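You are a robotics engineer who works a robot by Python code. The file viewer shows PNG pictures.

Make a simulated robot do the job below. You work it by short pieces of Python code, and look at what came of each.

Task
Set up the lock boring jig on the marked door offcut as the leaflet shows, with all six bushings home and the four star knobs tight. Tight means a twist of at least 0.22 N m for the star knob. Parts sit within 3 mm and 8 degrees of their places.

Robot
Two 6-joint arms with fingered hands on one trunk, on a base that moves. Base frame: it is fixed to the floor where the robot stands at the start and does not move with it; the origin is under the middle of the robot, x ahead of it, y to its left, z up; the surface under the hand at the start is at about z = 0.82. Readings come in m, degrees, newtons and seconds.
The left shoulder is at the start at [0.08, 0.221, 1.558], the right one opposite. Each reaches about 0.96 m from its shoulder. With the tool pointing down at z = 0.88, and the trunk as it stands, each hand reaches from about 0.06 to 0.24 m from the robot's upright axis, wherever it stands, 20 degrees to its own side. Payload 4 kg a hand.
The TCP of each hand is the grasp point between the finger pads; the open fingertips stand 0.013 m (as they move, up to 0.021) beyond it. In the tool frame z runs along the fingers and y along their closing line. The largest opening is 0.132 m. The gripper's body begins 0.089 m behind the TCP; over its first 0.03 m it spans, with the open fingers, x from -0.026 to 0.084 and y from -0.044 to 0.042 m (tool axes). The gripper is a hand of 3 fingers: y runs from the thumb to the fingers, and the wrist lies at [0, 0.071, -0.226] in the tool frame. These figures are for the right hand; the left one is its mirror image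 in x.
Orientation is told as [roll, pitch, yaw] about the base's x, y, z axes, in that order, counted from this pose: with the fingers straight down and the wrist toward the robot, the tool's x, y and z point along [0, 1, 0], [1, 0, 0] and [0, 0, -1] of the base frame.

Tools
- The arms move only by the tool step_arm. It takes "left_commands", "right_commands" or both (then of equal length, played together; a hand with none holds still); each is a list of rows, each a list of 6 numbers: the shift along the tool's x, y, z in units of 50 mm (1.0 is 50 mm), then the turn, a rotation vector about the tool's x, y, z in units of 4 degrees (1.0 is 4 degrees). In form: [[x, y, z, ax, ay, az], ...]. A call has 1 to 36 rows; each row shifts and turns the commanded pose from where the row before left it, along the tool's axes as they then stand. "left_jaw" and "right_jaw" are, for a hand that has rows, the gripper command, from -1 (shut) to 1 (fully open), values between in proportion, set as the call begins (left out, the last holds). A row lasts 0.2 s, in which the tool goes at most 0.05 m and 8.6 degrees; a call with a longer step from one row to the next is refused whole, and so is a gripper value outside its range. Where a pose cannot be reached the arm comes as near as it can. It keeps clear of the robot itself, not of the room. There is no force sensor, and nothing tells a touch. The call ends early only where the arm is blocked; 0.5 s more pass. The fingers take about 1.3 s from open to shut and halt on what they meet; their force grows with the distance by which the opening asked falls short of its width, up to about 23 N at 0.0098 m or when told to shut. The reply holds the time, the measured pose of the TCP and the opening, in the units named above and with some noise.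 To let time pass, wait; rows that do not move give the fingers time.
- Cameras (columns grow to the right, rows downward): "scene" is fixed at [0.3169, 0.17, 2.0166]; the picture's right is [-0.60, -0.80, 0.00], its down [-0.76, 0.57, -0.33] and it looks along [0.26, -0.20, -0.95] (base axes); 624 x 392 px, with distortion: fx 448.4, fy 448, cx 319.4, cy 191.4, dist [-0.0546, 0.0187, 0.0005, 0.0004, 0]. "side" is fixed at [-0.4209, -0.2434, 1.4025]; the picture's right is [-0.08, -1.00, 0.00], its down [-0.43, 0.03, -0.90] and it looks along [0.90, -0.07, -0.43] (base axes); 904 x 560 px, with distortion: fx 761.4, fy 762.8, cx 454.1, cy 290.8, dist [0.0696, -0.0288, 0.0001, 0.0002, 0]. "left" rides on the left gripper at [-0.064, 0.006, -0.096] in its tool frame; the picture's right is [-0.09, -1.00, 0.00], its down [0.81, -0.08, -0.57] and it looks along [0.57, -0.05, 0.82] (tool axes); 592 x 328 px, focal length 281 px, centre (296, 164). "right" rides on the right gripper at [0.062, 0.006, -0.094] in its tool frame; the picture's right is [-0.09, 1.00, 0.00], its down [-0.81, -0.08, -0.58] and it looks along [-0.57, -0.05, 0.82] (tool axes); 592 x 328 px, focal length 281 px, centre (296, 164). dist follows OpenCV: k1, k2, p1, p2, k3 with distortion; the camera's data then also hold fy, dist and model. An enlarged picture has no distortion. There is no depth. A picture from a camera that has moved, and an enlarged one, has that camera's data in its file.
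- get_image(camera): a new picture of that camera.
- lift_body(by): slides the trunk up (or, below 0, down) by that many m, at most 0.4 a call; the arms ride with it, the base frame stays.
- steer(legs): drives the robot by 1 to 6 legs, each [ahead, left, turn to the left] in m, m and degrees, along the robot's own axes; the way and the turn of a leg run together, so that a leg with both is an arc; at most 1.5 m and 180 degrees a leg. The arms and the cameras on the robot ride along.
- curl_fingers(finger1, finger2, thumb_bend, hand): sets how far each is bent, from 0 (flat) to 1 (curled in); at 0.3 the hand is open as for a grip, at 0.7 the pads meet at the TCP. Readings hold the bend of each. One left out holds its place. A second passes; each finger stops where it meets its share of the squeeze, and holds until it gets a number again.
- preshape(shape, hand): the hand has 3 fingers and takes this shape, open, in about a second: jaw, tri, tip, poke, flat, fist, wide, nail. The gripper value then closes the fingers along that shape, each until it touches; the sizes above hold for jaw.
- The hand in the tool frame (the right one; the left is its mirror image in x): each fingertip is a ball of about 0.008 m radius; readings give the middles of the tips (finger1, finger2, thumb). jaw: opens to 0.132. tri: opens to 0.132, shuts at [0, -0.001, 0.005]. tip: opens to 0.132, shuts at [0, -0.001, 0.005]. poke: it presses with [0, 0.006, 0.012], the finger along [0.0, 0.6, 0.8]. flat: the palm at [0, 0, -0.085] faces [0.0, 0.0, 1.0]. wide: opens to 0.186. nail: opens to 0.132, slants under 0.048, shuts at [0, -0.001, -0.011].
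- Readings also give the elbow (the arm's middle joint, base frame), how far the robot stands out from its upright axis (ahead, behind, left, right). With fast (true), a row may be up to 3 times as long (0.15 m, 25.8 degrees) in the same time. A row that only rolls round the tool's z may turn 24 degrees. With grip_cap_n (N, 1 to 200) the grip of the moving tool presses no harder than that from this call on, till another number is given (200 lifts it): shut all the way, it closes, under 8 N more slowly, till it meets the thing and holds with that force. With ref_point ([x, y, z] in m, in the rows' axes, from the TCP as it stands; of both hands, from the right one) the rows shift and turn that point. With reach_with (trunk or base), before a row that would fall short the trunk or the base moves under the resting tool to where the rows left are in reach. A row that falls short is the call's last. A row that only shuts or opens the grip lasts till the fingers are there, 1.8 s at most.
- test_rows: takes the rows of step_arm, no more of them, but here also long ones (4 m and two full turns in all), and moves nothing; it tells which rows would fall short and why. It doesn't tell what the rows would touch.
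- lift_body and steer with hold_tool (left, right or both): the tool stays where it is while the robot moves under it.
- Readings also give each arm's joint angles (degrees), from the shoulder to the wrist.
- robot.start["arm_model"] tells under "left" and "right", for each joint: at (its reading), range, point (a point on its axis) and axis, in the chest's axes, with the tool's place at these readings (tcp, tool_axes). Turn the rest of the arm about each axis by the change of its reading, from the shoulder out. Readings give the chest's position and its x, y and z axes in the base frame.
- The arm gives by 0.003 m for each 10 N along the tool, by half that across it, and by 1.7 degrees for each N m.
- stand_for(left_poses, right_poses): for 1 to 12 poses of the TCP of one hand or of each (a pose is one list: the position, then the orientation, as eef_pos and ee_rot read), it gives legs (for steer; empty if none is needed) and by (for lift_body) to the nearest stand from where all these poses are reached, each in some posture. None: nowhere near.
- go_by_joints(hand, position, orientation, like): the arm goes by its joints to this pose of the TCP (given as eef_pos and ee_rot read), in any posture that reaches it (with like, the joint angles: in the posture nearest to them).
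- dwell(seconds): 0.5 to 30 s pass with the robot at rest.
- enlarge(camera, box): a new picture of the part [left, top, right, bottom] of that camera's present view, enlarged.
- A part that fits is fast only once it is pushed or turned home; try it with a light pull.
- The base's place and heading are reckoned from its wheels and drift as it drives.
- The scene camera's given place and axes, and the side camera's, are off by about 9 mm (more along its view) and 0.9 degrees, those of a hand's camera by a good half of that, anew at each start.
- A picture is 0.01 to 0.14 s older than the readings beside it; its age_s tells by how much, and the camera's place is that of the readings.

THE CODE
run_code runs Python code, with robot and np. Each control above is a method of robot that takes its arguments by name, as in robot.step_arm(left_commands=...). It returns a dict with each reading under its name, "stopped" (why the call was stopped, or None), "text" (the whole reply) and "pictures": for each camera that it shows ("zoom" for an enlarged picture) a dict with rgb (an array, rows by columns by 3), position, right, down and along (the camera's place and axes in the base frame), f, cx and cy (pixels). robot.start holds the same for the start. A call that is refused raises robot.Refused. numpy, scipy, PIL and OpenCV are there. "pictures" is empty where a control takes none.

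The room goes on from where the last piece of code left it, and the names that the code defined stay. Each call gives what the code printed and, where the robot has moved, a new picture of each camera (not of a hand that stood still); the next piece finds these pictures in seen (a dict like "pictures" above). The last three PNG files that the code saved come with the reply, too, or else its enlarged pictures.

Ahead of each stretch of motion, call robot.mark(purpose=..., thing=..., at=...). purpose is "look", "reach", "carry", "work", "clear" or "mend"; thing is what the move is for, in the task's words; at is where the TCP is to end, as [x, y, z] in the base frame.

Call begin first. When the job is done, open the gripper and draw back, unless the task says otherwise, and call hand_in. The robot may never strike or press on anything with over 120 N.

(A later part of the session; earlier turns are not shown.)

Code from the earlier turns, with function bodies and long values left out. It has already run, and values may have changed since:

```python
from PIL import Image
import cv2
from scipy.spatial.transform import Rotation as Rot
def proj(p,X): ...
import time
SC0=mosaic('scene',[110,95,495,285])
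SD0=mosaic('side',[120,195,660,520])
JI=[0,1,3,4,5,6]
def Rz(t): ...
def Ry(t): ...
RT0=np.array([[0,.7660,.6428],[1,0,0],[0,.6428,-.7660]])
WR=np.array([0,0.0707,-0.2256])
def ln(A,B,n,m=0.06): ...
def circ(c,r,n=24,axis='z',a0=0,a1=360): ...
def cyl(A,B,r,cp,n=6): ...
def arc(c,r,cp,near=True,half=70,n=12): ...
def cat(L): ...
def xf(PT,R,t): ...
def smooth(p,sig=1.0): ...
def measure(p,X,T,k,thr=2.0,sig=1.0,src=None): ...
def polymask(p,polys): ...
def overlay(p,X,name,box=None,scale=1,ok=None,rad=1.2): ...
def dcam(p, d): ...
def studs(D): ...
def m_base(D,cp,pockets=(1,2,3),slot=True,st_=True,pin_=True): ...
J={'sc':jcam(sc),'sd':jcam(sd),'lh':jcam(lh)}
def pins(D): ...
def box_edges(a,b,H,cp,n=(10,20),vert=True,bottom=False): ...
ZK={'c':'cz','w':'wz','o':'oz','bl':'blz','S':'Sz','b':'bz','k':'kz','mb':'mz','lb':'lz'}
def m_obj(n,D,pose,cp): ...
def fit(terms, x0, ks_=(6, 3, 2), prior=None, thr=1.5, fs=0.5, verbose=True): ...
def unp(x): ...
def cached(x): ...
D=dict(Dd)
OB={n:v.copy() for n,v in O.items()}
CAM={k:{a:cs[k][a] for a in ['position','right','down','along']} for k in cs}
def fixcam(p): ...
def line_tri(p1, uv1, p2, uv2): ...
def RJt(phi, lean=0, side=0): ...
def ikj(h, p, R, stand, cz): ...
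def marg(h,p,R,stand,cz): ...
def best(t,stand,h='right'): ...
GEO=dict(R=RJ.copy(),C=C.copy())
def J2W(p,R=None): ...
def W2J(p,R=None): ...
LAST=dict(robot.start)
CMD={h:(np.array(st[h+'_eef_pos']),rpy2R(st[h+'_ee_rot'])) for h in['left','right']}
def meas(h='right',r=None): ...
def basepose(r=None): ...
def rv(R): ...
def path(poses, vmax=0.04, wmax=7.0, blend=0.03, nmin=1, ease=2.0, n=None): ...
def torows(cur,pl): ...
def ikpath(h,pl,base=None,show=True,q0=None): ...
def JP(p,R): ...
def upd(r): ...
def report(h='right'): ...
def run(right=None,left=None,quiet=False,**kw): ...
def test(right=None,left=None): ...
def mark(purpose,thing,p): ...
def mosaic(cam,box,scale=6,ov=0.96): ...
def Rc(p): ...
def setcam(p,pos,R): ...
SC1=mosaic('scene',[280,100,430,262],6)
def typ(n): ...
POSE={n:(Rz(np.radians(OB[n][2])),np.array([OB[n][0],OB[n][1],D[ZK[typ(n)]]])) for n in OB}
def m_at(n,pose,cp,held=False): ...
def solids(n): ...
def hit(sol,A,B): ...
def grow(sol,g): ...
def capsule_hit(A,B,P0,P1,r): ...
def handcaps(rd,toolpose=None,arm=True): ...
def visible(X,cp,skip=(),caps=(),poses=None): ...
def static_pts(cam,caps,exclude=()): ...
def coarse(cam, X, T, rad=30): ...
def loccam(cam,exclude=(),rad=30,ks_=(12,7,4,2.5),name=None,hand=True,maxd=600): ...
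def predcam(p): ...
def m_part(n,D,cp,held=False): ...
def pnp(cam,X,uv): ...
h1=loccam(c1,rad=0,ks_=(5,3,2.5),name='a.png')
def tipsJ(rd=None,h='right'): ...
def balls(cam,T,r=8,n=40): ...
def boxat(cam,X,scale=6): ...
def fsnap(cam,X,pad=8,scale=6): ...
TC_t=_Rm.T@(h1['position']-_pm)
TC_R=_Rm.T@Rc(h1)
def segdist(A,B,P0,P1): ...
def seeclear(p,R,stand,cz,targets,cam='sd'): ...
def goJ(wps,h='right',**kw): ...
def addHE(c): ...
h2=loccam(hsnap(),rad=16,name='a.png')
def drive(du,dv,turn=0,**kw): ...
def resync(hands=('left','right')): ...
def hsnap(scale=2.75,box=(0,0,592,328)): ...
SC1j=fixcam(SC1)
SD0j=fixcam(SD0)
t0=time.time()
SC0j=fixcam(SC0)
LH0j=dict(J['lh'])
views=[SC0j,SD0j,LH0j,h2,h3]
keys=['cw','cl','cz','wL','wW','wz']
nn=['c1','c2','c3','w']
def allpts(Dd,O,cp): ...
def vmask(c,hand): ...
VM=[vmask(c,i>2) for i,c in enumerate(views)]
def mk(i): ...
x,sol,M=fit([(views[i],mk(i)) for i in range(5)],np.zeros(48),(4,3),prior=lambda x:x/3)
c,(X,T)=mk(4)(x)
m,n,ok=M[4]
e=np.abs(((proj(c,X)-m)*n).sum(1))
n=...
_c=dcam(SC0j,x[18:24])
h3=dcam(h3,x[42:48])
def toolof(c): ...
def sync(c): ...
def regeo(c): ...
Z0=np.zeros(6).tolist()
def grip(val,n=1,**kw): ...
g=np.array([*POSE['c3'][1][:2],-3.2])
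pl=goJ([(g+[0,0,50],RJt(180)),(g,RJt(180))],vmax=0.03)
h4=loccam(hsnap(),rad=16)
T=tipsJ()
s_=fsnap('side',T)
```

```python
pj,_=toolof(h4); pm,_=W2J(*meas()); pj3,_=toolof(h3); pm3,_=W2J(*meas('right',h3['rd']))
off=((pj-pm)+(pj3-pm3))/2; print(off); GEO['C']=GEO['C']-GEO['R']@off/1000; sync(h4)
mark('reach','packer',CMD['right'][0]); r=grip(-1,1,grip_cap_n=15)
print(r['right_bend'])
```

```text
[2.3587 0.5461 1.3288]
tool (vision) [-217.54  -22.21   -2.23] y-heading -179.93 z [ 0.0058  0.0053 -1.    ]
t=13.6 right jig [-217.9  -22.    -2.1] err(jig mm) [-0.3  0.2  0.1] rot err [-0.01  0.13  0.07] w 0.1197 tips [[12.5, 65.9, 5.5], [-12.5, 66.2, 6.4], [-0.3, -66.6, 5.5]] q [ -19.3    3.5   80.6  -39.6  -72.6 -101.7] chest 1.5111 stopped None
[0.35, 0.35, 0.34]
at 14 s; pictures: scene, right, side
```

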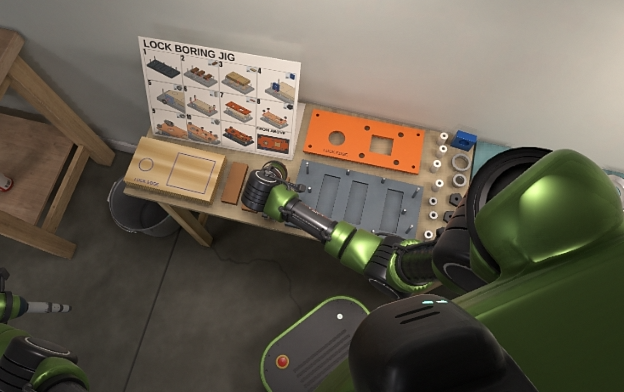

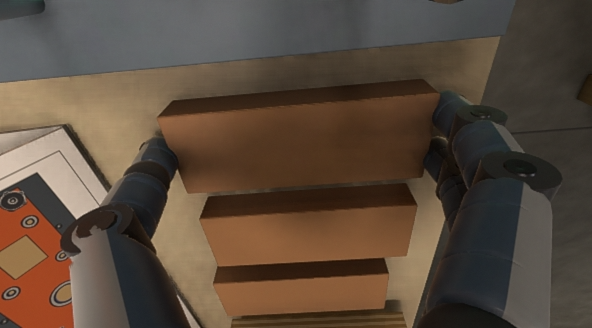

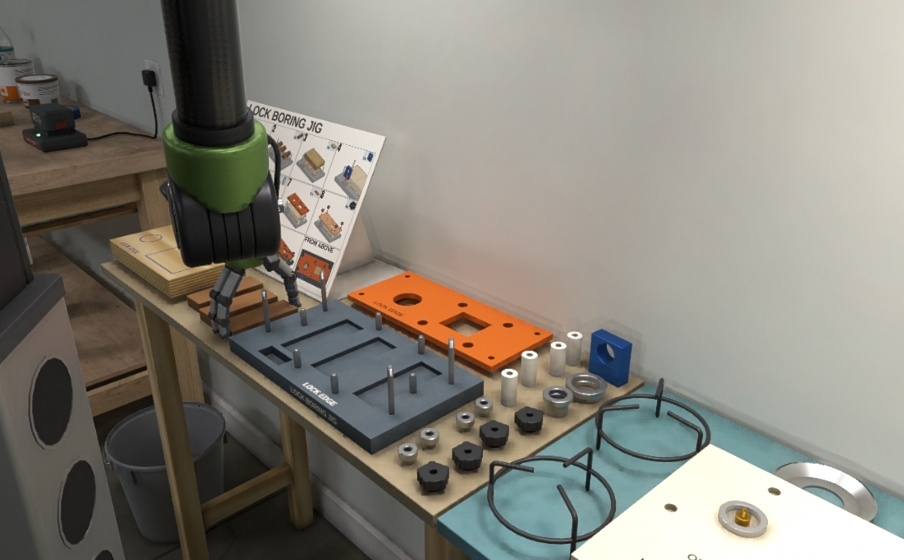

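```python
def toolJ(): return W2J(*CMD['right'])
HELD={}
def grab(n):
    p,R=toolJ(); Ro,o=POSE[n]; HELD.clear(); HELD.update(n=n,R=R.T@Ro,t=R.T@(o-p))
def heldpose(tp=None):
    p,R=tp or toolJ(); return R@HELD['R'],p+R@HELD['t']
def toolfor(o,Ro=None):
    Ro=np.eye(3) if Ro is None else Ro; R=Ro@HELD['R'].T; return np.asarray(o,float)-R@HELD['t'],R
def desc(pose):
    R,o=pose; return 'at %s tilt/yaw(deg about u,v,z) %s'%(o.round(2),np.degrees(rv(R)).round(2))
def locpart(n,cs,pose=None,ks_=(8,5,3,2),held=True,names=None,w=(1/5,1/50),model=None,thr=1.5,free=None):
    R0_,o0=pose or POSE[n]; model=model or (lambda cp:m_part(n,D,cp,held)); terms=[];LL=[]
    def ps(x): return Rot.from_rotvec(x[3:]/1000).as_matrix()@R0_,o0+x[:3]
    for c in cs:
        hand=c['cam']=='right'; cp=c['position']; L=model(R0_.T@(cp-o0)); X,T=xf(L,R0_,o0)
        caps=handcaps(c['rd'],toolJ(),arm=not hand); caps=[(a,b,r*0.9) for a,b,r in caps]
        v=visible(X,cp,(n,),caps); LL.append(v)
        def f(x,c=c,v=v,cp=cp):
            R,o=ps(x); L=model(R.T@(cp-o))
            if len(L[0])!=len(v): L=model(R0_.T@(cp-o0))
            return c,xf((L[0][v],L[1][v]),R,o)
        terms.append((c,f))
    W_=np.r_[[w[0]]*3,[w[1]]*3] if len(w)==2 else np.array(w)
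    x,sol,M=fit(terms,np.zeros(6),ks_,prior=lambda x:x*W_*0.5,verbose=False,thr=thr)
    cov=np.linalg.inv(sol.jac.T@sol.jac)*0.5**2; ims=[]; info=[]
    for (c,f),(m,nr,ok) in zip(terms,M):
        _,(X,T)=f(x)
        if len(X)==0: info.append('0'); continue
        e=np.abs(((proj(c,X)-m)*nr).sum(1)); info.append('%d/%d med %.2f'%((ok&(e<1)).sum(),len(X),np.median(e[ok]) if ok.any() else -1))
        if names: ims.append(overlay(c,X,None,'auto',1,ok&(e<1)))
    if names: sheet(ims,names)
    print(n,desc(ps(x)),info,'sd',np.sqrt(np.diag(cov)).round(2)); return ps(x)
def sheet(ims,name,H=None):
    H=H or max(420,max(i.shape[0] for i in ims)); ims=[cv2.resize(i,None,fx=H/i.shape[0],fy=H/i.shape[0],interpolation=cv2.INTER_CUBIC) for i in ims]
    ims=[i[:H] if i.shape[0]>=H else np.pad(i,((0,H-i.shape[0]),(0,0),(0,0))) for i in ims]; im=np.hstack(ims)
    if im.shape[1]>1900: im=cv2.resize(im,None,fx=1900/im.shape[1],fy=1900/im.shape[1],interpolation=cv2.INTER_AREA)
    Image.fromarray(im).save(name)
def sethold(pose):
    p,R=toolJ(); HELD['R']=R.T@pose[0]; HELD['t']=R.T@(pose[1]-p); POSE[HELD['n']]=pose; print('in hand',HELD['t'].round(2),np.degrees(rv(HELD['R'])).round(1))
def corners(n,pose=None):
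    R,o=pose or POSE[n]; out=[]
    for s_ in solids(n):
        c,hh=(np.array(s_[1]),np.array(s_[2])) if s_[0]=='b' else (np.array([0,0,(s_[2]+s_[3])/2]),np.array([s_[1],s_[1],(s_[2]-s_[3])/2]))
        out+=[o+R@(c+hh*[a,b,d]) for a in(1,-1) for b in(1,-1) for d in(1,-1)]
    return np.array(out)
grab('c3'); p0,R0t=toolJ()
tp,tR=toolfor((100,7.41,19+34))
pl=goJ([(p0+[0,0,113],R0t),((tp[0],tp[1],p0[2]+113),tR),(tp,tR)]); ikpath('right',pl); print([W2J(p).round(0) for p,_ in pl])
mark('carry','packer',pl[-1][0]); r=run(pl)
POSE['c3']=heldpose()
h=loccam(hsnap(),exclude=('c3',),rad=16,name='a.png'); addHE(h); sync(h)
s_=fsnap('side',corners('c3',heldpose()))
ph=locpart('c3',[h],heldpose()); ph=locpart('c3',[h,s_],ph,names='b.png')
```

```text
right 14 rows; q min [ -19.  -32.   82.  -39.  -87. -156.] max [  32.    4.  128.  -15.  -51. -103.] step 10.0 unreach 0
[array([-218.,  -22.,    7.]), array([-218.,  -22.,   37.]), array([-218.,  -22.,   75.]), array([-203.,  -21.,  108.]), array([-164.,  -17.,  111.]), array([-126.,  -14.,  111.]), array([-87., -10., 111.]), array([-49.,  -6., 111.]), array([-10.,  -3., 111.]), array([ 29.,   1., 111.]), array([ 67.,   5., 111.]), array([99.,  8., 94.]), array([101.,   8.,  65.]), array([101.,   8.,  55.])]
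t=16.4 right jig [ 35.7   3.9 108. ] err(jig mm) [-64.8  -3.8  52.6] rot err [-0.11  0.13  0.11] w 0.1193 tips [[12.5, 65.9, 5.5], [-12.5, 66.2, 6.4], [-0.3, -66.6, 5.5]] q [  13.9  -28.2  126.8  -24.8  -66.6 -139.9] chest 1.5109 stopped None
loccam n 666 inl 497 med 0.12 sd [0.05 0.06 0.05 0.19 0.18 0.12]
vision minus: given [ 0.79 -0.44 -1.12] [-0.06 -0.04  0.08] | reading [ 0.84 -1.7  -0.58] [0.09 0.22 0.09] | cmd [-63.72  -5.2   51.83] [-0.02  0.35  0.2 ]
tool (vision) [ 36.16   2.26 107.66] y-heading -179.78 z [-0.0003  0.005  -1.    ]
c3 at [ 36.03   1.79 105.76] tilt/yaw(deg about u,v,z) [-0.3   0.35  0.11] ['67/78 med 0.13'] sd [0.04 0.12 0.09 2.43 1.36 1.25]
c3 at [ 35.86   1.69 105.41] tilt/yaw(deg about u,v,z) [-0.04  0.71 -0.02] ['65/78 med 0.36', '53/74 med 0.34'] sd [0.03 0.06 0.04 1.01 1.04 0.8 ]
at 16 s; pictures: scene, right, side, a.png, b.png
```

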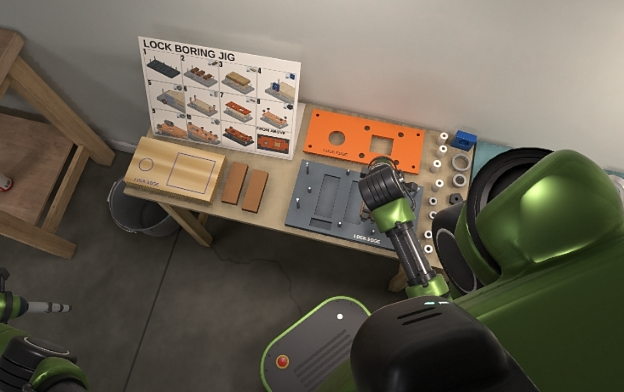

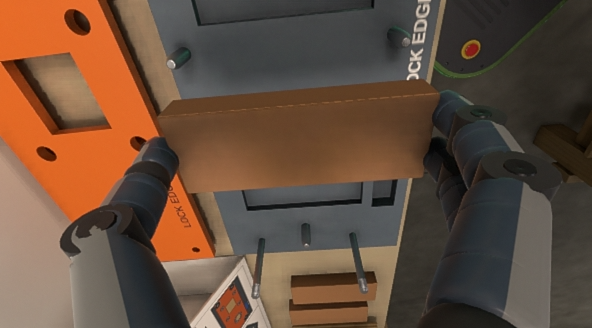

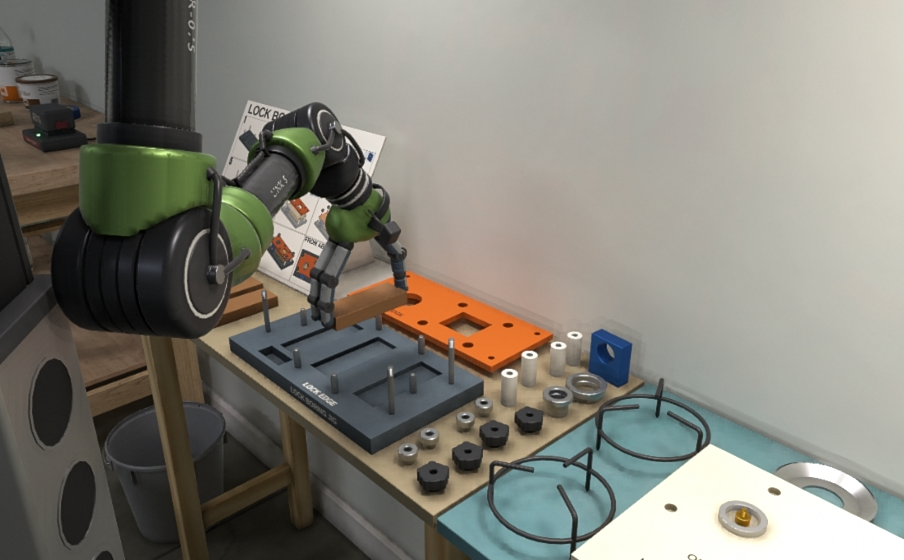

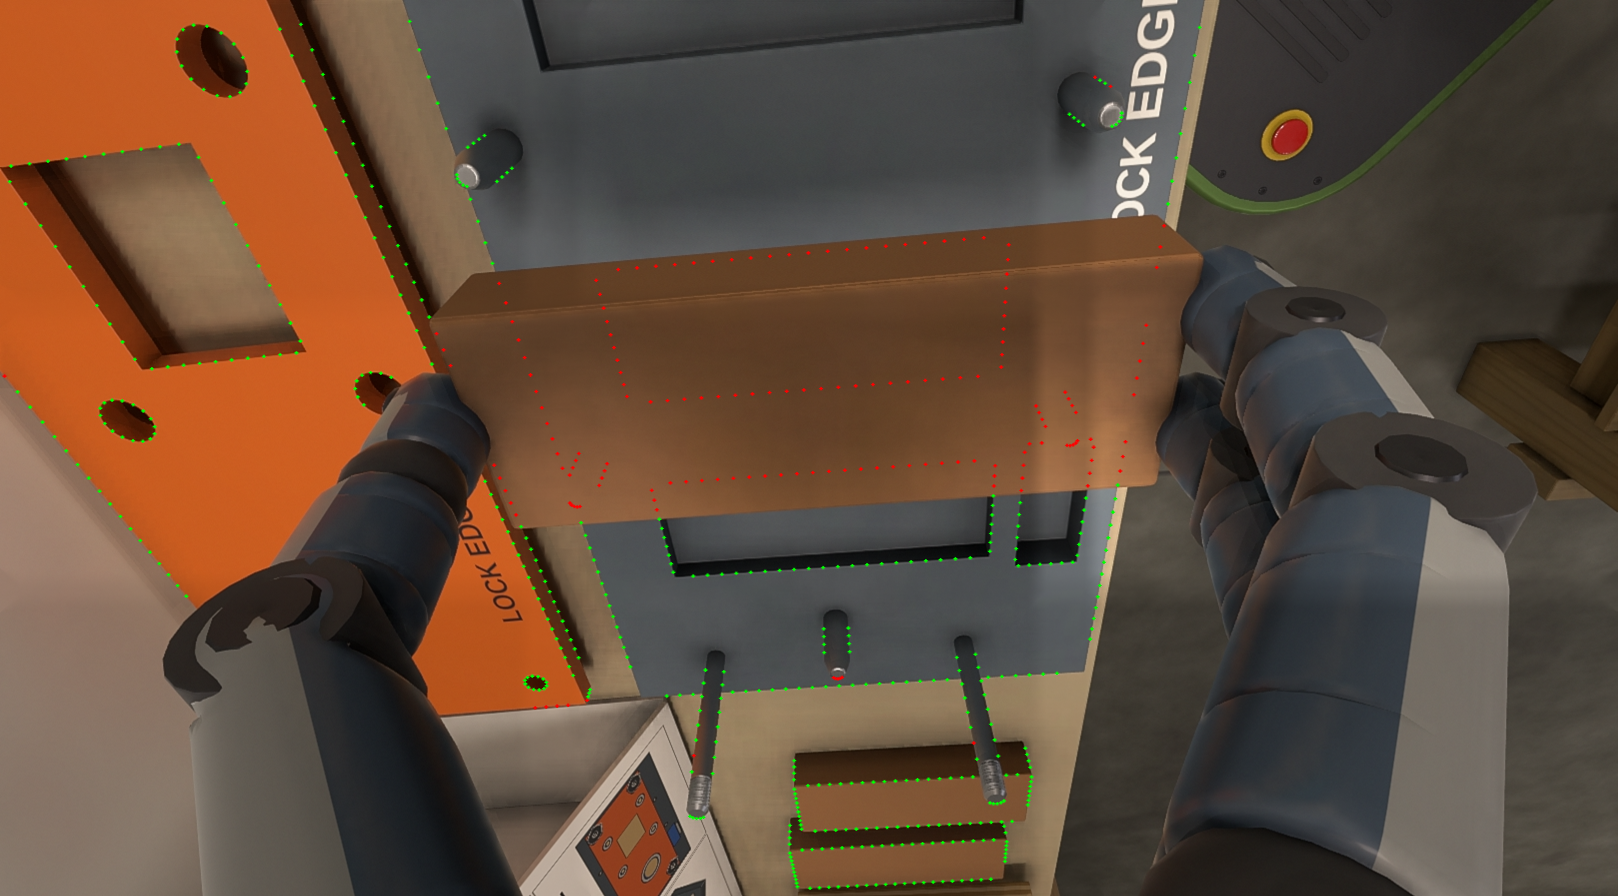

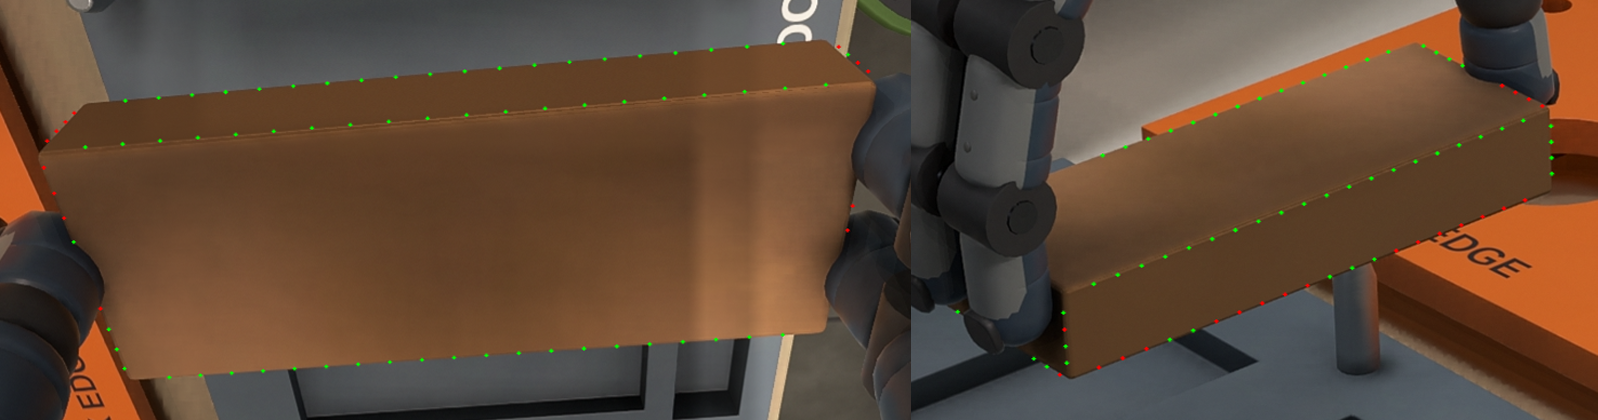

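```python
print(r['text'])
sethold(ph)
tp,tR=toolfor((100,7.41,19+34))
for wps in ([((80,6,80),tR),(tp,tR)],[((45,6,60),tR),(tp,tR),(tp-[0,0,40],tR)]):
    pl=goJ(wps,vmax=0.02); print(ikpath('right',pl).round(0)); t=test(pl)
```

```text
time: 16.4
left_eef_pos: [0.7781, 0.6389, 0.9379]
left_ee_rot: [0.0, 0.0, 59.9]
left_width: 0.1318
left_shape: jaw
left_bend: [0.3, 0.3, 0.3]
left_fingertips: [[-0.0119, 0.0747, 0.0049], [0.0123, 0.074, 0.0053], [0.0005, -0.0751, 0.0042]]
left_joint angles: [32.3, 48.6, 0.0, 26.1, 18.6, -110.2, 28.5]
left_elbow: [0.5406, 0.5289, 1.2902]
right_eef_pos: [0.5218, -0.1796, 0.9509]
right_ee_rot: [0.2, 0.2, 129.1]
right_width: 0.1193
right_shape: jaw
right_bend: [0.35, 0.35, 0.34]
right_fingertips: [[0.0125, 0.0659, 0.0055], [-0.0125, 0.0662, 0.0064], [-0.0003, -0.0666, 0.0055]]
right_joint angles: [13.9, -28.2, 0.0, 126.8, -24.8, -66.6, -139.9]
right_elbow: [0.1417, -0.0404, 1.1646]
right hand out of reach, approached as far as the arm can: row 11 (row 11: the arm would meet the robot's body; short by 0.031 m and 0.0 degrees)
right joints allow a turn about the tool's z of: [70.0, 0.0]
trunk travel left (down, up): [-0.764, 0.076]
robot x, y, heading: [0.1998, 0.1508, -0.1]
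stands out: [0.676, 0.29, 0.621, 0.389]
chest position: [0.2033, 0.1469, 1.5109]
chest axes: [[1.0, -0.0043, -0.0022], [0.0043, 1.0, -0.0008], [0.0022, 0.0008, 1.0]]
in hand [-0.3   0.58  2.24] [179.7   0.4   1.1]
right 7 rows; q min [  15.  -32.  120.  -25.  -66. -154.] max [  31.  -28.  126.  -17.  -51. -140.] step 4.0 unreach 0
[[  15.  -28.  126.  -25.  -66. -140.]
 [  17.  -29.  126.  -24.  -64. -142.]
 [  21.  -30.  125.  -22.  -61. -145.]
 [  24.  -31.  123.  -21.  -57. -148.]
 [  28.  -31.  122.  -19.  -54. -151.]
 [  30.  -31.  120.  -17.  -52. -154.]
 [  31.  -32.  120.  -17.  -51. -154.]]
right hand would fall short: row 2, 3, 4, 5, 6, 7 (row 2: the arm would meet the robot's body; short by 0.012 m and 0.0 degrees; no clear posture reaches the last pose from here; it does with the base 0.071 m ahead and 0.071 to the left; it does with the tool turned by [2.0, 15.0, 0.0] degrees about the base axes; with reach_with the robot looks for a place from which the rows are in reach)
right fingertips at the last pose, as now bent (base frame): [[0.422, -0.178, 0.894], [0.441, -0.163, 0.894], [0.515, -0.274, 0.895]]
right 9 rows; q min [  14.  -31.  112.  -25.  -66. -153.] max [  31.  -28.  126.  -18.  -45. -139.] step 5.0 unreach 0
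[[  14.  -28.  126.  -25.  -66. -140.]
 [  15.  -28.  124.  -25.  -64. -139.]
 [  16.  -28.  121.  -25.  -61. -139.]
 [  19.  -29.  120.  -24.  -57. -142.]
 [  24.  -30.  119.  -22.  -54. -146.]
 [  29.  -31.  119.  -19.  -51. -151.]
 [  31.  -31.  116.  -18.  -48. -153.]
 [  31.  -30.  113.  -18.  -46. -152.]
 [  31.  -30.  112.  -19.  -45. -152.]]
right hand would fall short: row 2, 3, 4, 5, 6, 7 (row 2: the arm would meet the robot's body; short by 0.009 m and 0.0 degrees; no clear posture reaches the last pose from here; it does with the base 0.071 m ahead and 0.071 to the left; it does with the tool turned by [-15.0, 2.0, 0.0] degrees about the base axes; with reach_with the robot looks for a place from which the rows are in reach)
right fingertips at the last pose, as now bent (base frame): [[0.423, -0.178, 0.854], [0.441, -0.163, 0.854], [0.515, -0.273, 0.855]]
at 16 s; pictures: scene, side
```

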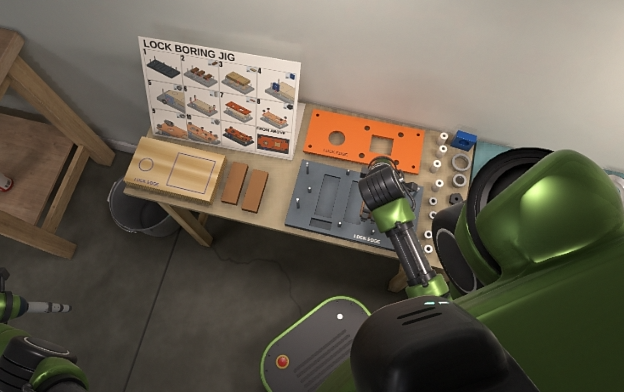

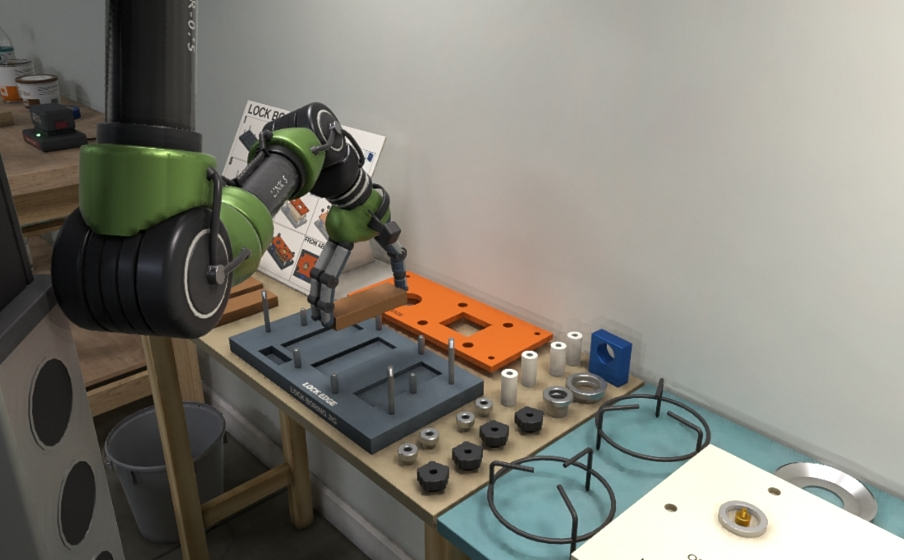

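```python
def fk2(h,q,base):
    s=1 if h=='left' else -1; q=np.radians(q); Rb=Rz(np.radians(base[2])); o=np.array([base[0],base[1],base[3]])
    R1=Rz(s*q[0]); R2=R1@Ry(-q[1]); R3=R2@Ry(-q[2]); el=np.array([0.0763,s*0.221,0])+R2@[0.038,0,-0.375]; w=el+R3@[-0.038,0,-0.342]
    R=Rb@R3@Rz(s*q[3])@Ry(-q[4])@Rz(s*q[5])@RT0
    return o+Rb@w-R@WR,R,el
qn=np.array(LAST['right_joint angles'])[JI]; print(fk2('right',qn,basepose())[0],meas()[0])
def probe(q):
    mid=np.array([q[0],5,100,-25,-66,-120]); pl=[fk2('right',a,basepose())[:2] for a in(np.array([10,5,100,-25,-66,-120]),mid,q)]
    t=robot.test_rows(right_commands=torows(CMD['right'],pl))['text']; return 'every row' in t,t
t0=time.time(); BD={}
for q1 in [-40,-15,0,10,20,30,45,60,80]:
    lo,hi=-50,5
    for i in range(6):
        m=(lo+hi)/2; ok,t=probe(np.array([q1,m,115,-25,-66,-120]))
        if ok: hi=m
        else: lo=m
    BD[q1]=hi; print(q1,round(hi,1),fk2('right',[q1,hi,115,0,0,0],basepose())[2].round(3),round(time.time()-t0))
```

```text
[ 0.5187 -0.1777  0.9506] [ 0.5218 -0.1796  0.9509]
-40 -49.1 [-0.122 -0.387 -0.274] 2
-15 -49.1 [-0.174 -0.288 -0.274] 4
0 -49.1 [-0.182 -0.221 -0.274] 6
10 -49.1 [-0.179 -0.176 -0.274] 7
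20 -22.5 [-0.026 -0.184 -0.361] 10
30 -23.4 [-0.022 -0.164 -0.359] 13
45 -22.5 [-0.    -0.144 -0.361] 16
60 -27.7 [ 0.006 -0.099 -0.35 ] 18
80 -49.1 [ 0.031  0.034 -0.274] 20
at 16 s; pictures: scene, side
```

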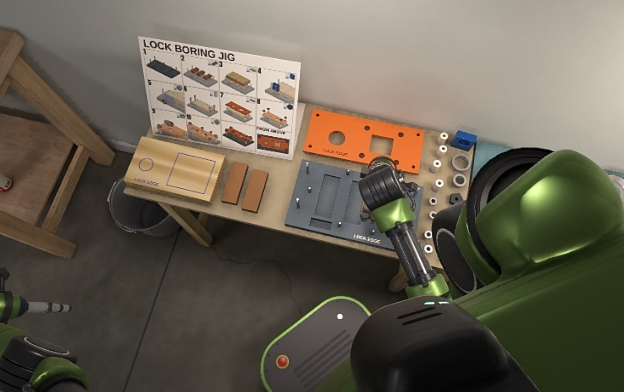

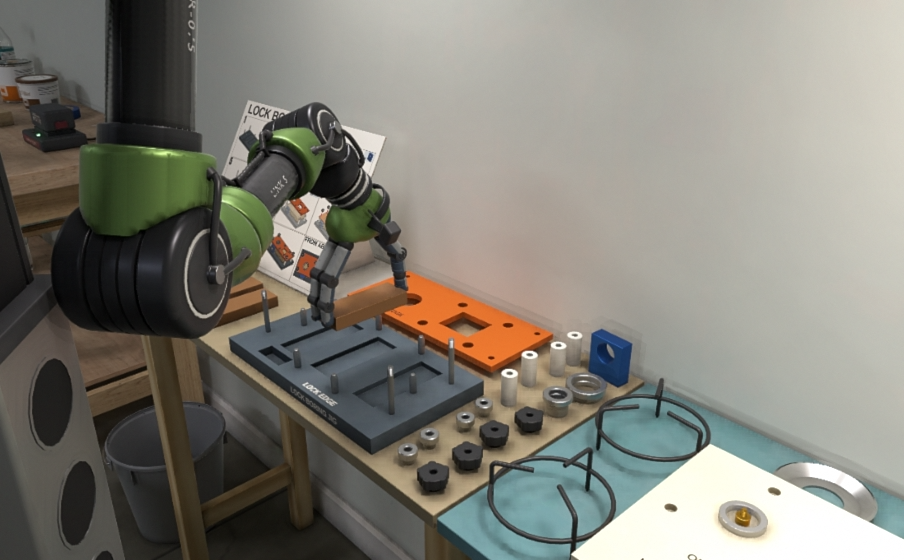

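```python
_old2=m_part
def m_part(n,D,cp,held=False):
    if typ(n)=='c': 
        L=box_edges(D['cw'],D['cl'],18.85,cp,vert=False,bottom=held)
        a,b=D['cw']-0.2,D['cl']-0.35; c=[(-a/2,-b/2),(a/2,-b/2),(a/2,b/2),(-a/2,b/2)]; vis=[cp[1]<-b/2,cp[0]>a/2,cp[1]>b/2,cp[0]<-a/2]
        L+=[ln((*c[i],0),(*c[i],-19),5,0.2) for i in range(4) if vis[i]!=vis[i-1]]
        return cat(L)
    return _old2(n,D,cp,held)
ph=locpart('c3',[h],ph); ph=locpart('c3',[h,s_],ph); sethold(ph)
def ok_(pl):
    t=robot.test_rows(right_commands=torows(CMD['right'],pl))['text']
    if 'every row' not in t: print(t); raise RuntimeError('out of reach')
def move(wps,purpose,thing,show=False,**kw):
    pk={k:kw.pop(k) for k in ['vmax','wmax','blend','nmin','ease','n'] if k in kw}
    pl=goJ(wps,**pk); ikpath('right',pl,show=show); ok_(pl); mark(purpose,thing,pl[-1][0]); r=run(pl,**kw)
    if 'out of reach' in r['text']: print(r['text'])
    if HELD: POSE[HELD['n']]=heldpose()
    return r
def look(rad=12,name=None,exclude=()):
    ex=tuple(exclude)+((HELD['n'],) if HELD else ())
    h=loccam(hsnap(),exclude=ex,rad=rad,name=name); addHE(h); sync(h)
    if HELD: POSE[HELD['n']]=heldpose()
    return h
tp,tR=toolfor((0.05,7.41,19+6))
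r=move([(tp+[0,0,45],tR),(tp,tR)],'carry','packer',vmax=0.025,blend=0.02)
h=look(); s_=fsnap('side',corners('c3')); ph=locpart('c3',[h]); ph=locpart('c3',[h,s_],ph,names='b.png'); sethold(ph)
```

```text
c3 at [ 35.65   1.98 105.11] tilt/yaw(deg about u,v,z) [-0.25  0.97  0.08] ['75/80 med 0.17'] sd [0.03 0.1  0.06 2.55 1.3  1.35]
c3 at [ 35.73   1.95 105.35] tilt/yaw(deg about u,v,z) [-0.15  0.85  0.06] ['78/80 med 0.32', '44/72 med 0.14'] sd [0.02 0.06 0.03 1.07 0.91 0.84]
in hand [-0.42  0.32  2.3 ] [179.6   0.3   1.3]
t=18.1 right jig [ 1.2  6.5 29.1] err(jig mm) [ 0.8 -1.2  1.8] rot err [-0.13  0.04 -0.44] w 0.1193 tips [[12.5, 65.9, 5.5], [-12.5, 66.2, 6.4], [-0.3, -66.6, 5.5]] q [   6.6  -22.9  110.2  -31.9  -60.6 -126.5] chest 1.5109 stopped None
loccam n 245 inl 236 med 0.19 sd [0.06 0.06 0.03 0.21 0.26 0.19]
vision minus: given [ 2.34  0.75 -0.46] [-0.07  0.09  0.19] | reading [ 0.05  0.14 -1.02] [0.08 0.06 0.05] | cmd [ 0.83 -1.33  0.71] [-0.05  0.09 -0.39]
tool (vision) [ 1.12  6.75 28.12] y-heading 179.79 z [ 0.0129  0.0066 -0.9999]
c3 at [ 0.67  6.49 25.58] tilt/yaw(deg about u,v,z) [-0.15  0.15 -0.36] ['76/80 med 0.15'] sd [0.03 0.1  0.06 2.47 1.27 1.29]
c3 at [ 0.83  6.34 26.  ] tilt/yaw(deg about u,v,z) [-0.07 -0.05 -0.34] ['73/80 med 0.43', '46/72 med 0.24'] sd [0.03 0.09 0.05 1.42 1.17 1.  ]
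in hand [-0.32  0.42  2.11] [179.5   0.2   1.1]
at 18 s; pictures: scene, right, side, b.png
```

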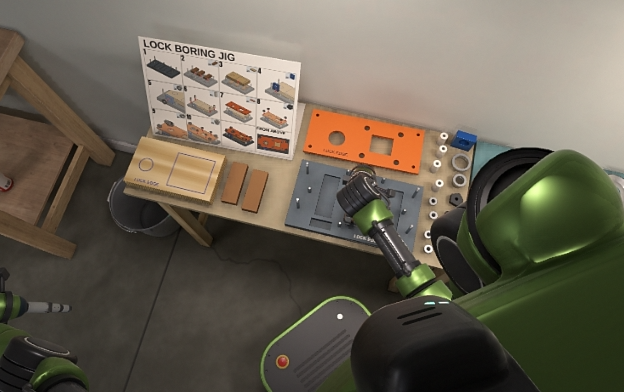

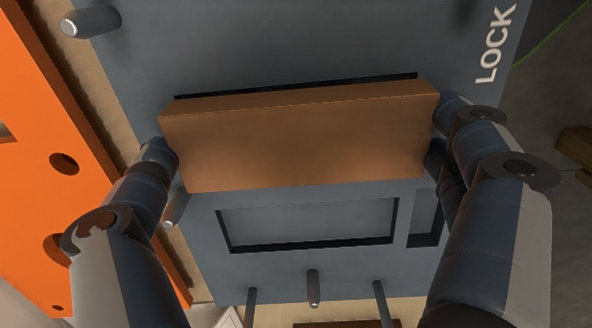

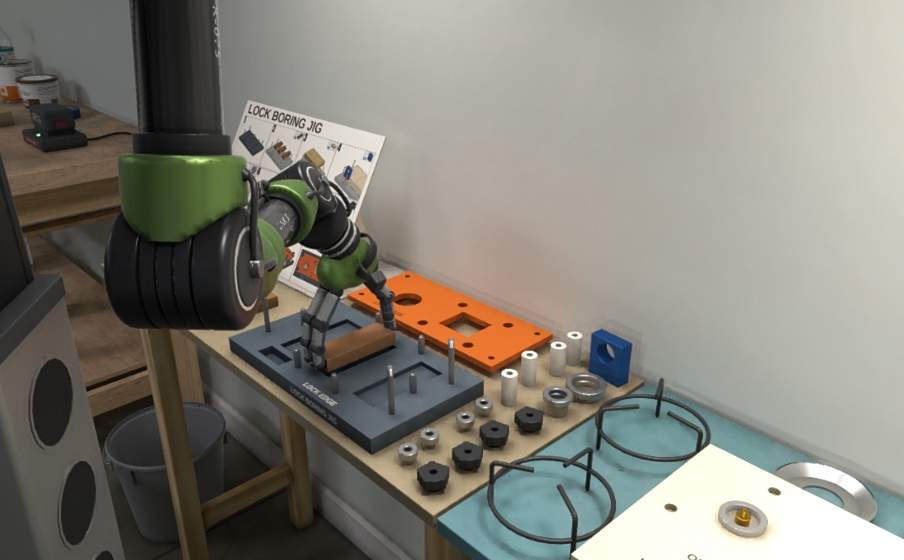

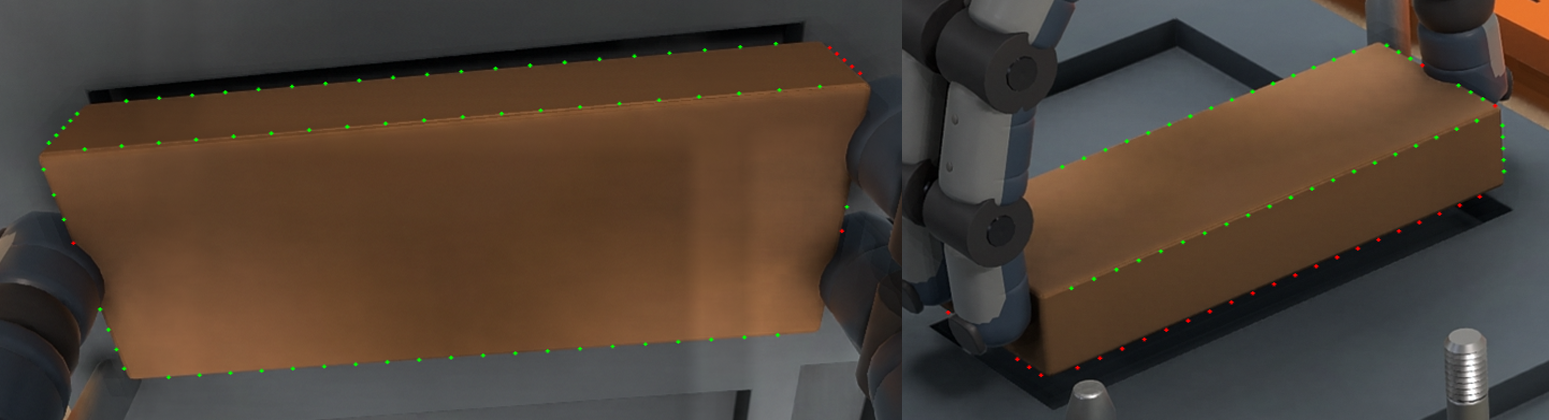

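```python
import inspect
def m_part(n,D,cp,held=False):
    if typ(n)=='c': 
        L=box_edges(D['cw'],D['cl'],18.2,cp,vert=False,bottom=held)
        a,b=D['cw']-0.2,D['cl']-0.35; c=[(-a/2,-b/2),(a/2,-b/2),(a/2,b/2),(-a/2,b/2)]; vis=[cp[1]<-b/2,cp[0]>a/2,cp[1]>b/2,cp[0]<-a/2]
        L+=[ln((*c[i],0),(*c[i],-18),5,0.2) for i in range(4) if vis[i]!=vis[i-1]]
        return cat(L)
    return _old2(n,D,cp,held)
ph=locpart('c3',[h,s_],ph); sethold(ph)
tp,tR=toolfor((0.05,7.41,18.3+1.5))
r=move([(tp,tR)],'carry','packer',vmax=0.01,nmin=2)
h=look(rad=0); s_=fsnap('side',corners('c3')); ph=locpart('c3',[h,s_],names='b.png'); sethold(ph)
```

```text
c3 at [ 1.    6.12 26.18] tilt/yaw(deg about u,v,z) [-0.07 -0.25 -0.37] ['70/80 med 0.17', '71/71 med 0.28'] sd [0.03 0.06 0.04 0.94 1.   0.68]
in hand [-0.15  0.64  1.93] [179.5   0.2   0.8]
t=19.1 right jig [-0.4  9.3 21.4] err(jig mm) [-0.6  1.3 -0.4] rot err [-0.25 -0.11 -0.02] w 0.1193 tips [[12.5, 65.9, 5.5], [-12.5, 66.2, 6.4], [-0.3, -66.6, 5.5]] q [   7.1  -22.6  108.9  -31.6  -59.3 -126.8] chest 1.5109 stopped None
loccam n 229 inl 221 med 0.19 sd [0.05 0.06 0.03 0.21 0.24 0.19]
vision minus: given [ 1.68  0.33 -0.28] [-0.08  0.05  0.19] | reading [ 0.74 -0.82 -0.04] [0.06 0.08 0.1 ] | cmd [-0.03  0.93 -0.27] [-0.19 -0.03  0.09]
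tool (vision) [ 0.2   8.5  21.41] y-heading -179.76 z [ 0.0091  0.0047 -0.9999]
c3 at [ 0.1   7.92 19.5 ] tilt/yaw(deg about u,v,z) [-0.15 -0.09  0.07] ['70/80 med 0.15', '70/70 med 0.30'] sd [0.03 0.08 0.04 1.21 1.01 0.78]
in hand [-0.13  0.59  1.91] [179.6   0.3   0.7]
at 19 s; pictures: scene, right, side, b.png
```

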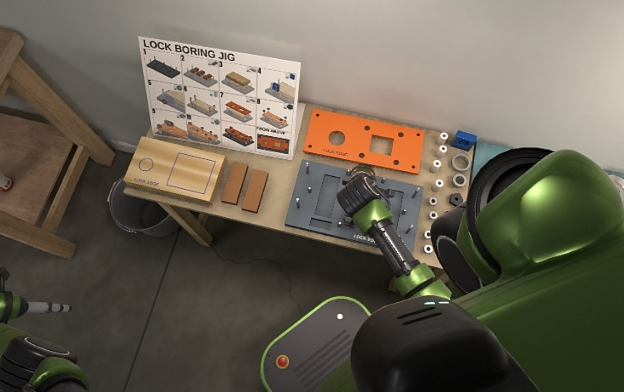

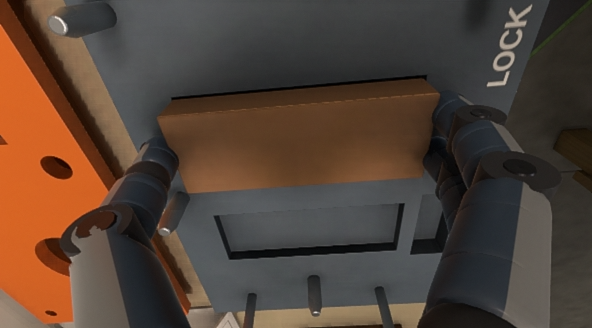

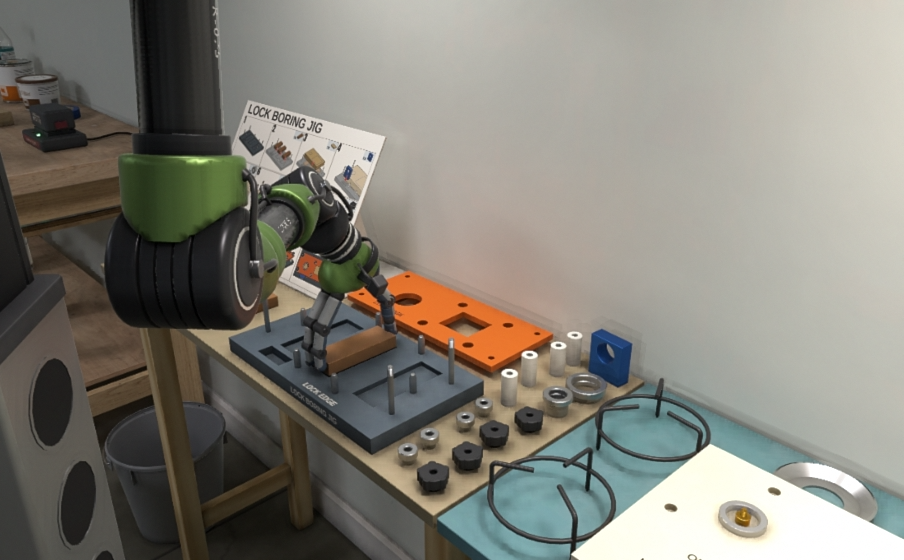

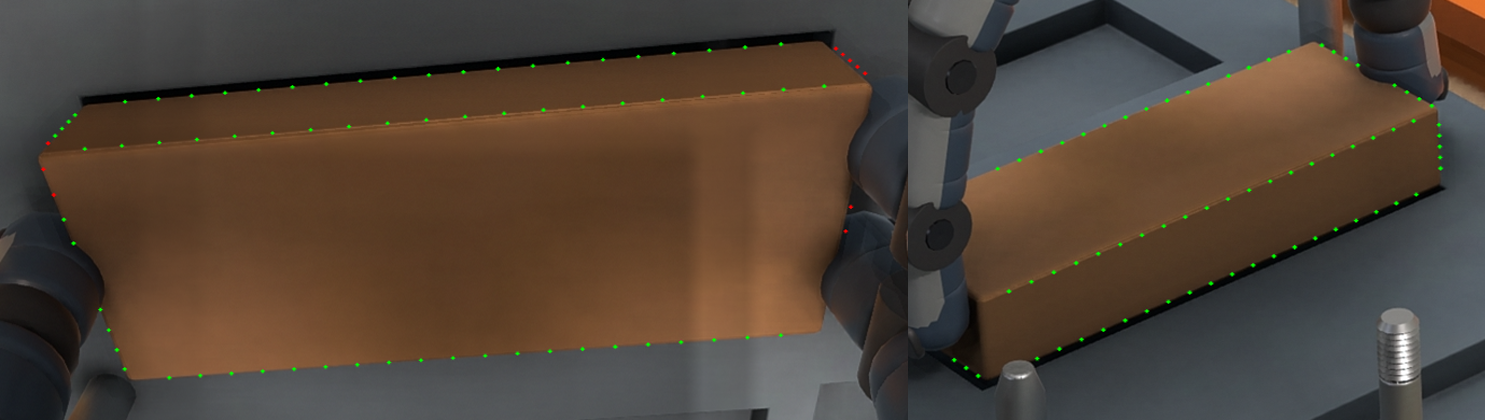

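```python
tp,tR=toolfor((0.05,7.6,12.3))
r=move([(tp,tR)],'carry','packer',vmax=0.005,nmin=2)
h=look(rad=0); s_=fsnap('side',corners('c3')); ph=locpart('c3',[h,s_],held=False,names='b.png'); sethold(ph)
```

```text
t=20.2 right jig [-2.   8.4 15.5] err(jig mm) [-2.2  0.3  1.2] rot err [-0.31 -0.17 -0.03] w 0.1193 tips [[12.5, 65.9, 5.5], [-12.5, 66.2, 6.4], [-0.3, -66.6, 5.5]] q [   7.3  -22.3  107.5  -31.8  -58.2 -126.2] chest 1.5109 stopped None
loccam n 218 inl 204 med 0.16 sd [0.04 0.05 0.03 0.21 0.23 0.18]
vision minus: given [ 2.12 -0.21 -1.56] [-0.07  0.09  0.17] | reading [ 2.51  0.09 -1.24] [0.15 0.16 0.1 ] | cmd [0.03 0.91 0.23] [-0.16 -0.01  0.07]
tool (vision) [ 0.21  8.7  14.42] y-heading -179.76 z [ 0.0078  0.0044 -1.    ]
c3 at [-0.    8.11 12.32] tilt/yaw(deg about u,v,z) [-0.14  0.2   0.06] ['51/60 med 0.22', '45/47 med 0.14'] sd [0.03 0.08 0.04 1.31 1.03 0.98]
in hand [-0.23  0.6   2.09] [179.6   0.3   1. ]
at 20 s; pictures: scene, right, side, b.png
```

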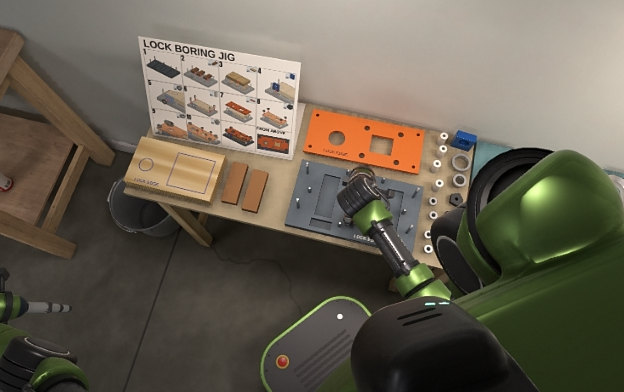

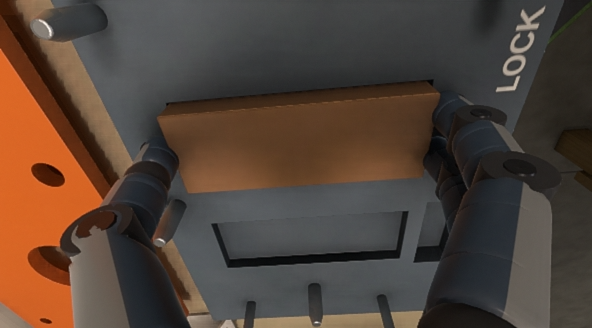

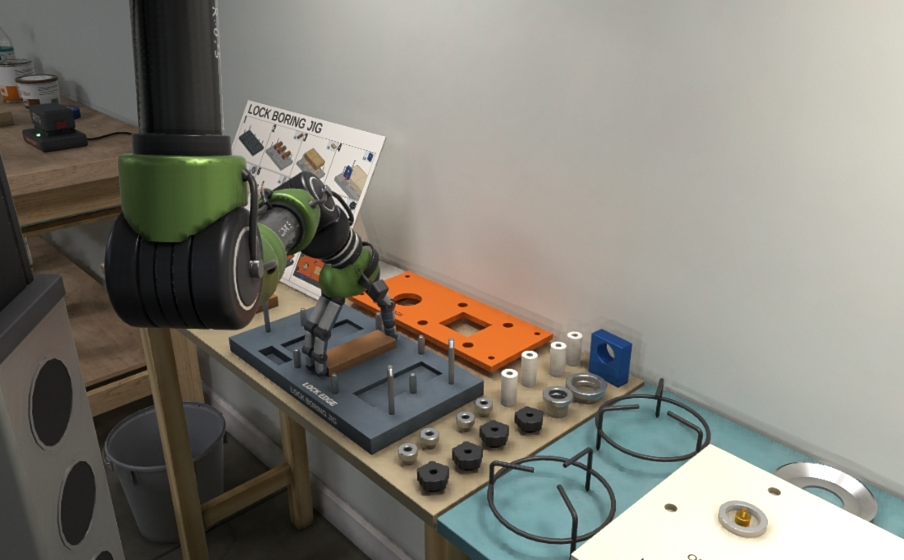

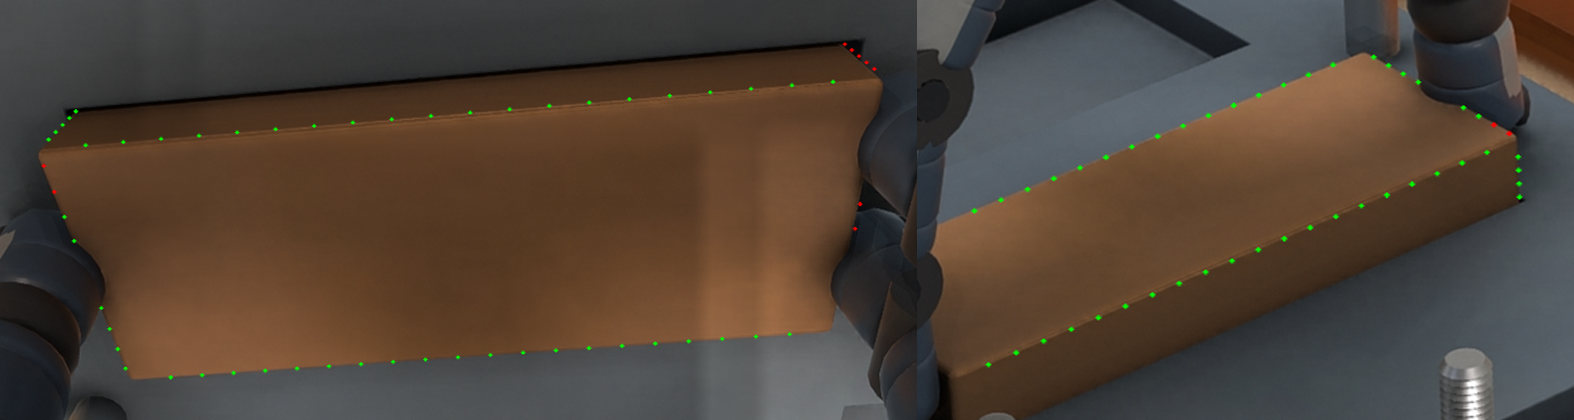

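```python
mark('clear','packer',CMD['right'][0]); r=grip(1,1); HELD.clear()
p0,R0t=toolJ(); g=np.array([*POSE['c2'][1][:2],-2.4]); Rg=RJt(180)
r=move([((p0[0],p0[1],102),R0t),((g[0],g[1],102),Rg),(g,Rg)],'reach','packer',blend=0.035)
h=look(exclude=('c3',)); s_=fsnap('side',corners('c3')); POSE['c3']=locpart('c3',[s_],(POSE['c3'][0],POSE['c3'][1]-[0,0,1]),held=False,names='b.png',w=(1,1,0.3,0.1,0.1,0.1))
```

```text
t=21.4 right jig [-0.8  7.9 14.3] err(jig mm) [-1.  -0.8 -0.2] rot err [-0.15 -0.16 -0.1 ] w 0.1318 tips [[11.5, 74.0, 5.1], [-12.2, 73.2, 6.0], [0.1, -74.7, 4.6]] q [   7.2  -22.4  107.5  -31.8  -58.1 -126.1] chest 1.5109 stopped None
t=24.7 right jig [-281.   -23.6   -0.9] err(jig mm) [-0.9 -1.1  1.5] rot err [ 0.1  -0.2  -0.17] w 0.1318 tips [[11.7, 73.3, 6.4], [-12.2, 73.2, 6.0], [0.1, -74.7, 4.6]] q [-22.1  13.4  68.3 -40.3 -72.7 -97.7] chest 1.5125 stopped None
loccam n 158 inl 119 med 0.45 sd [0.07 0.23 0.09 1.35 0.62 0.67]
vision minus: given [ 1.6  -1.14 -0.43] [ 0.04 -0.3   0.07] | reading [ 0.21 -0.49 -0.07] [ 0.3  -0.29  0.1 ] | cmd [-1.08 -1.99  1.62] [ 0.4  -0.49 -0.06]
tool (vision) [-280.28  -23.67   -1.33] y-heading 179.94 z [ 0.0086  0.0069 -0.9999]
c3 at [ 0.25  8.12 11.36] tilt/yaw(deg about u,v,z) [-0.03  0.57  0.1 ] ['65/68 med 0.15'] sd [0.77 0.54 0.53 1.15 1.31 1.89]
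at 25 s; pictures: scene, right, side, b.png
```

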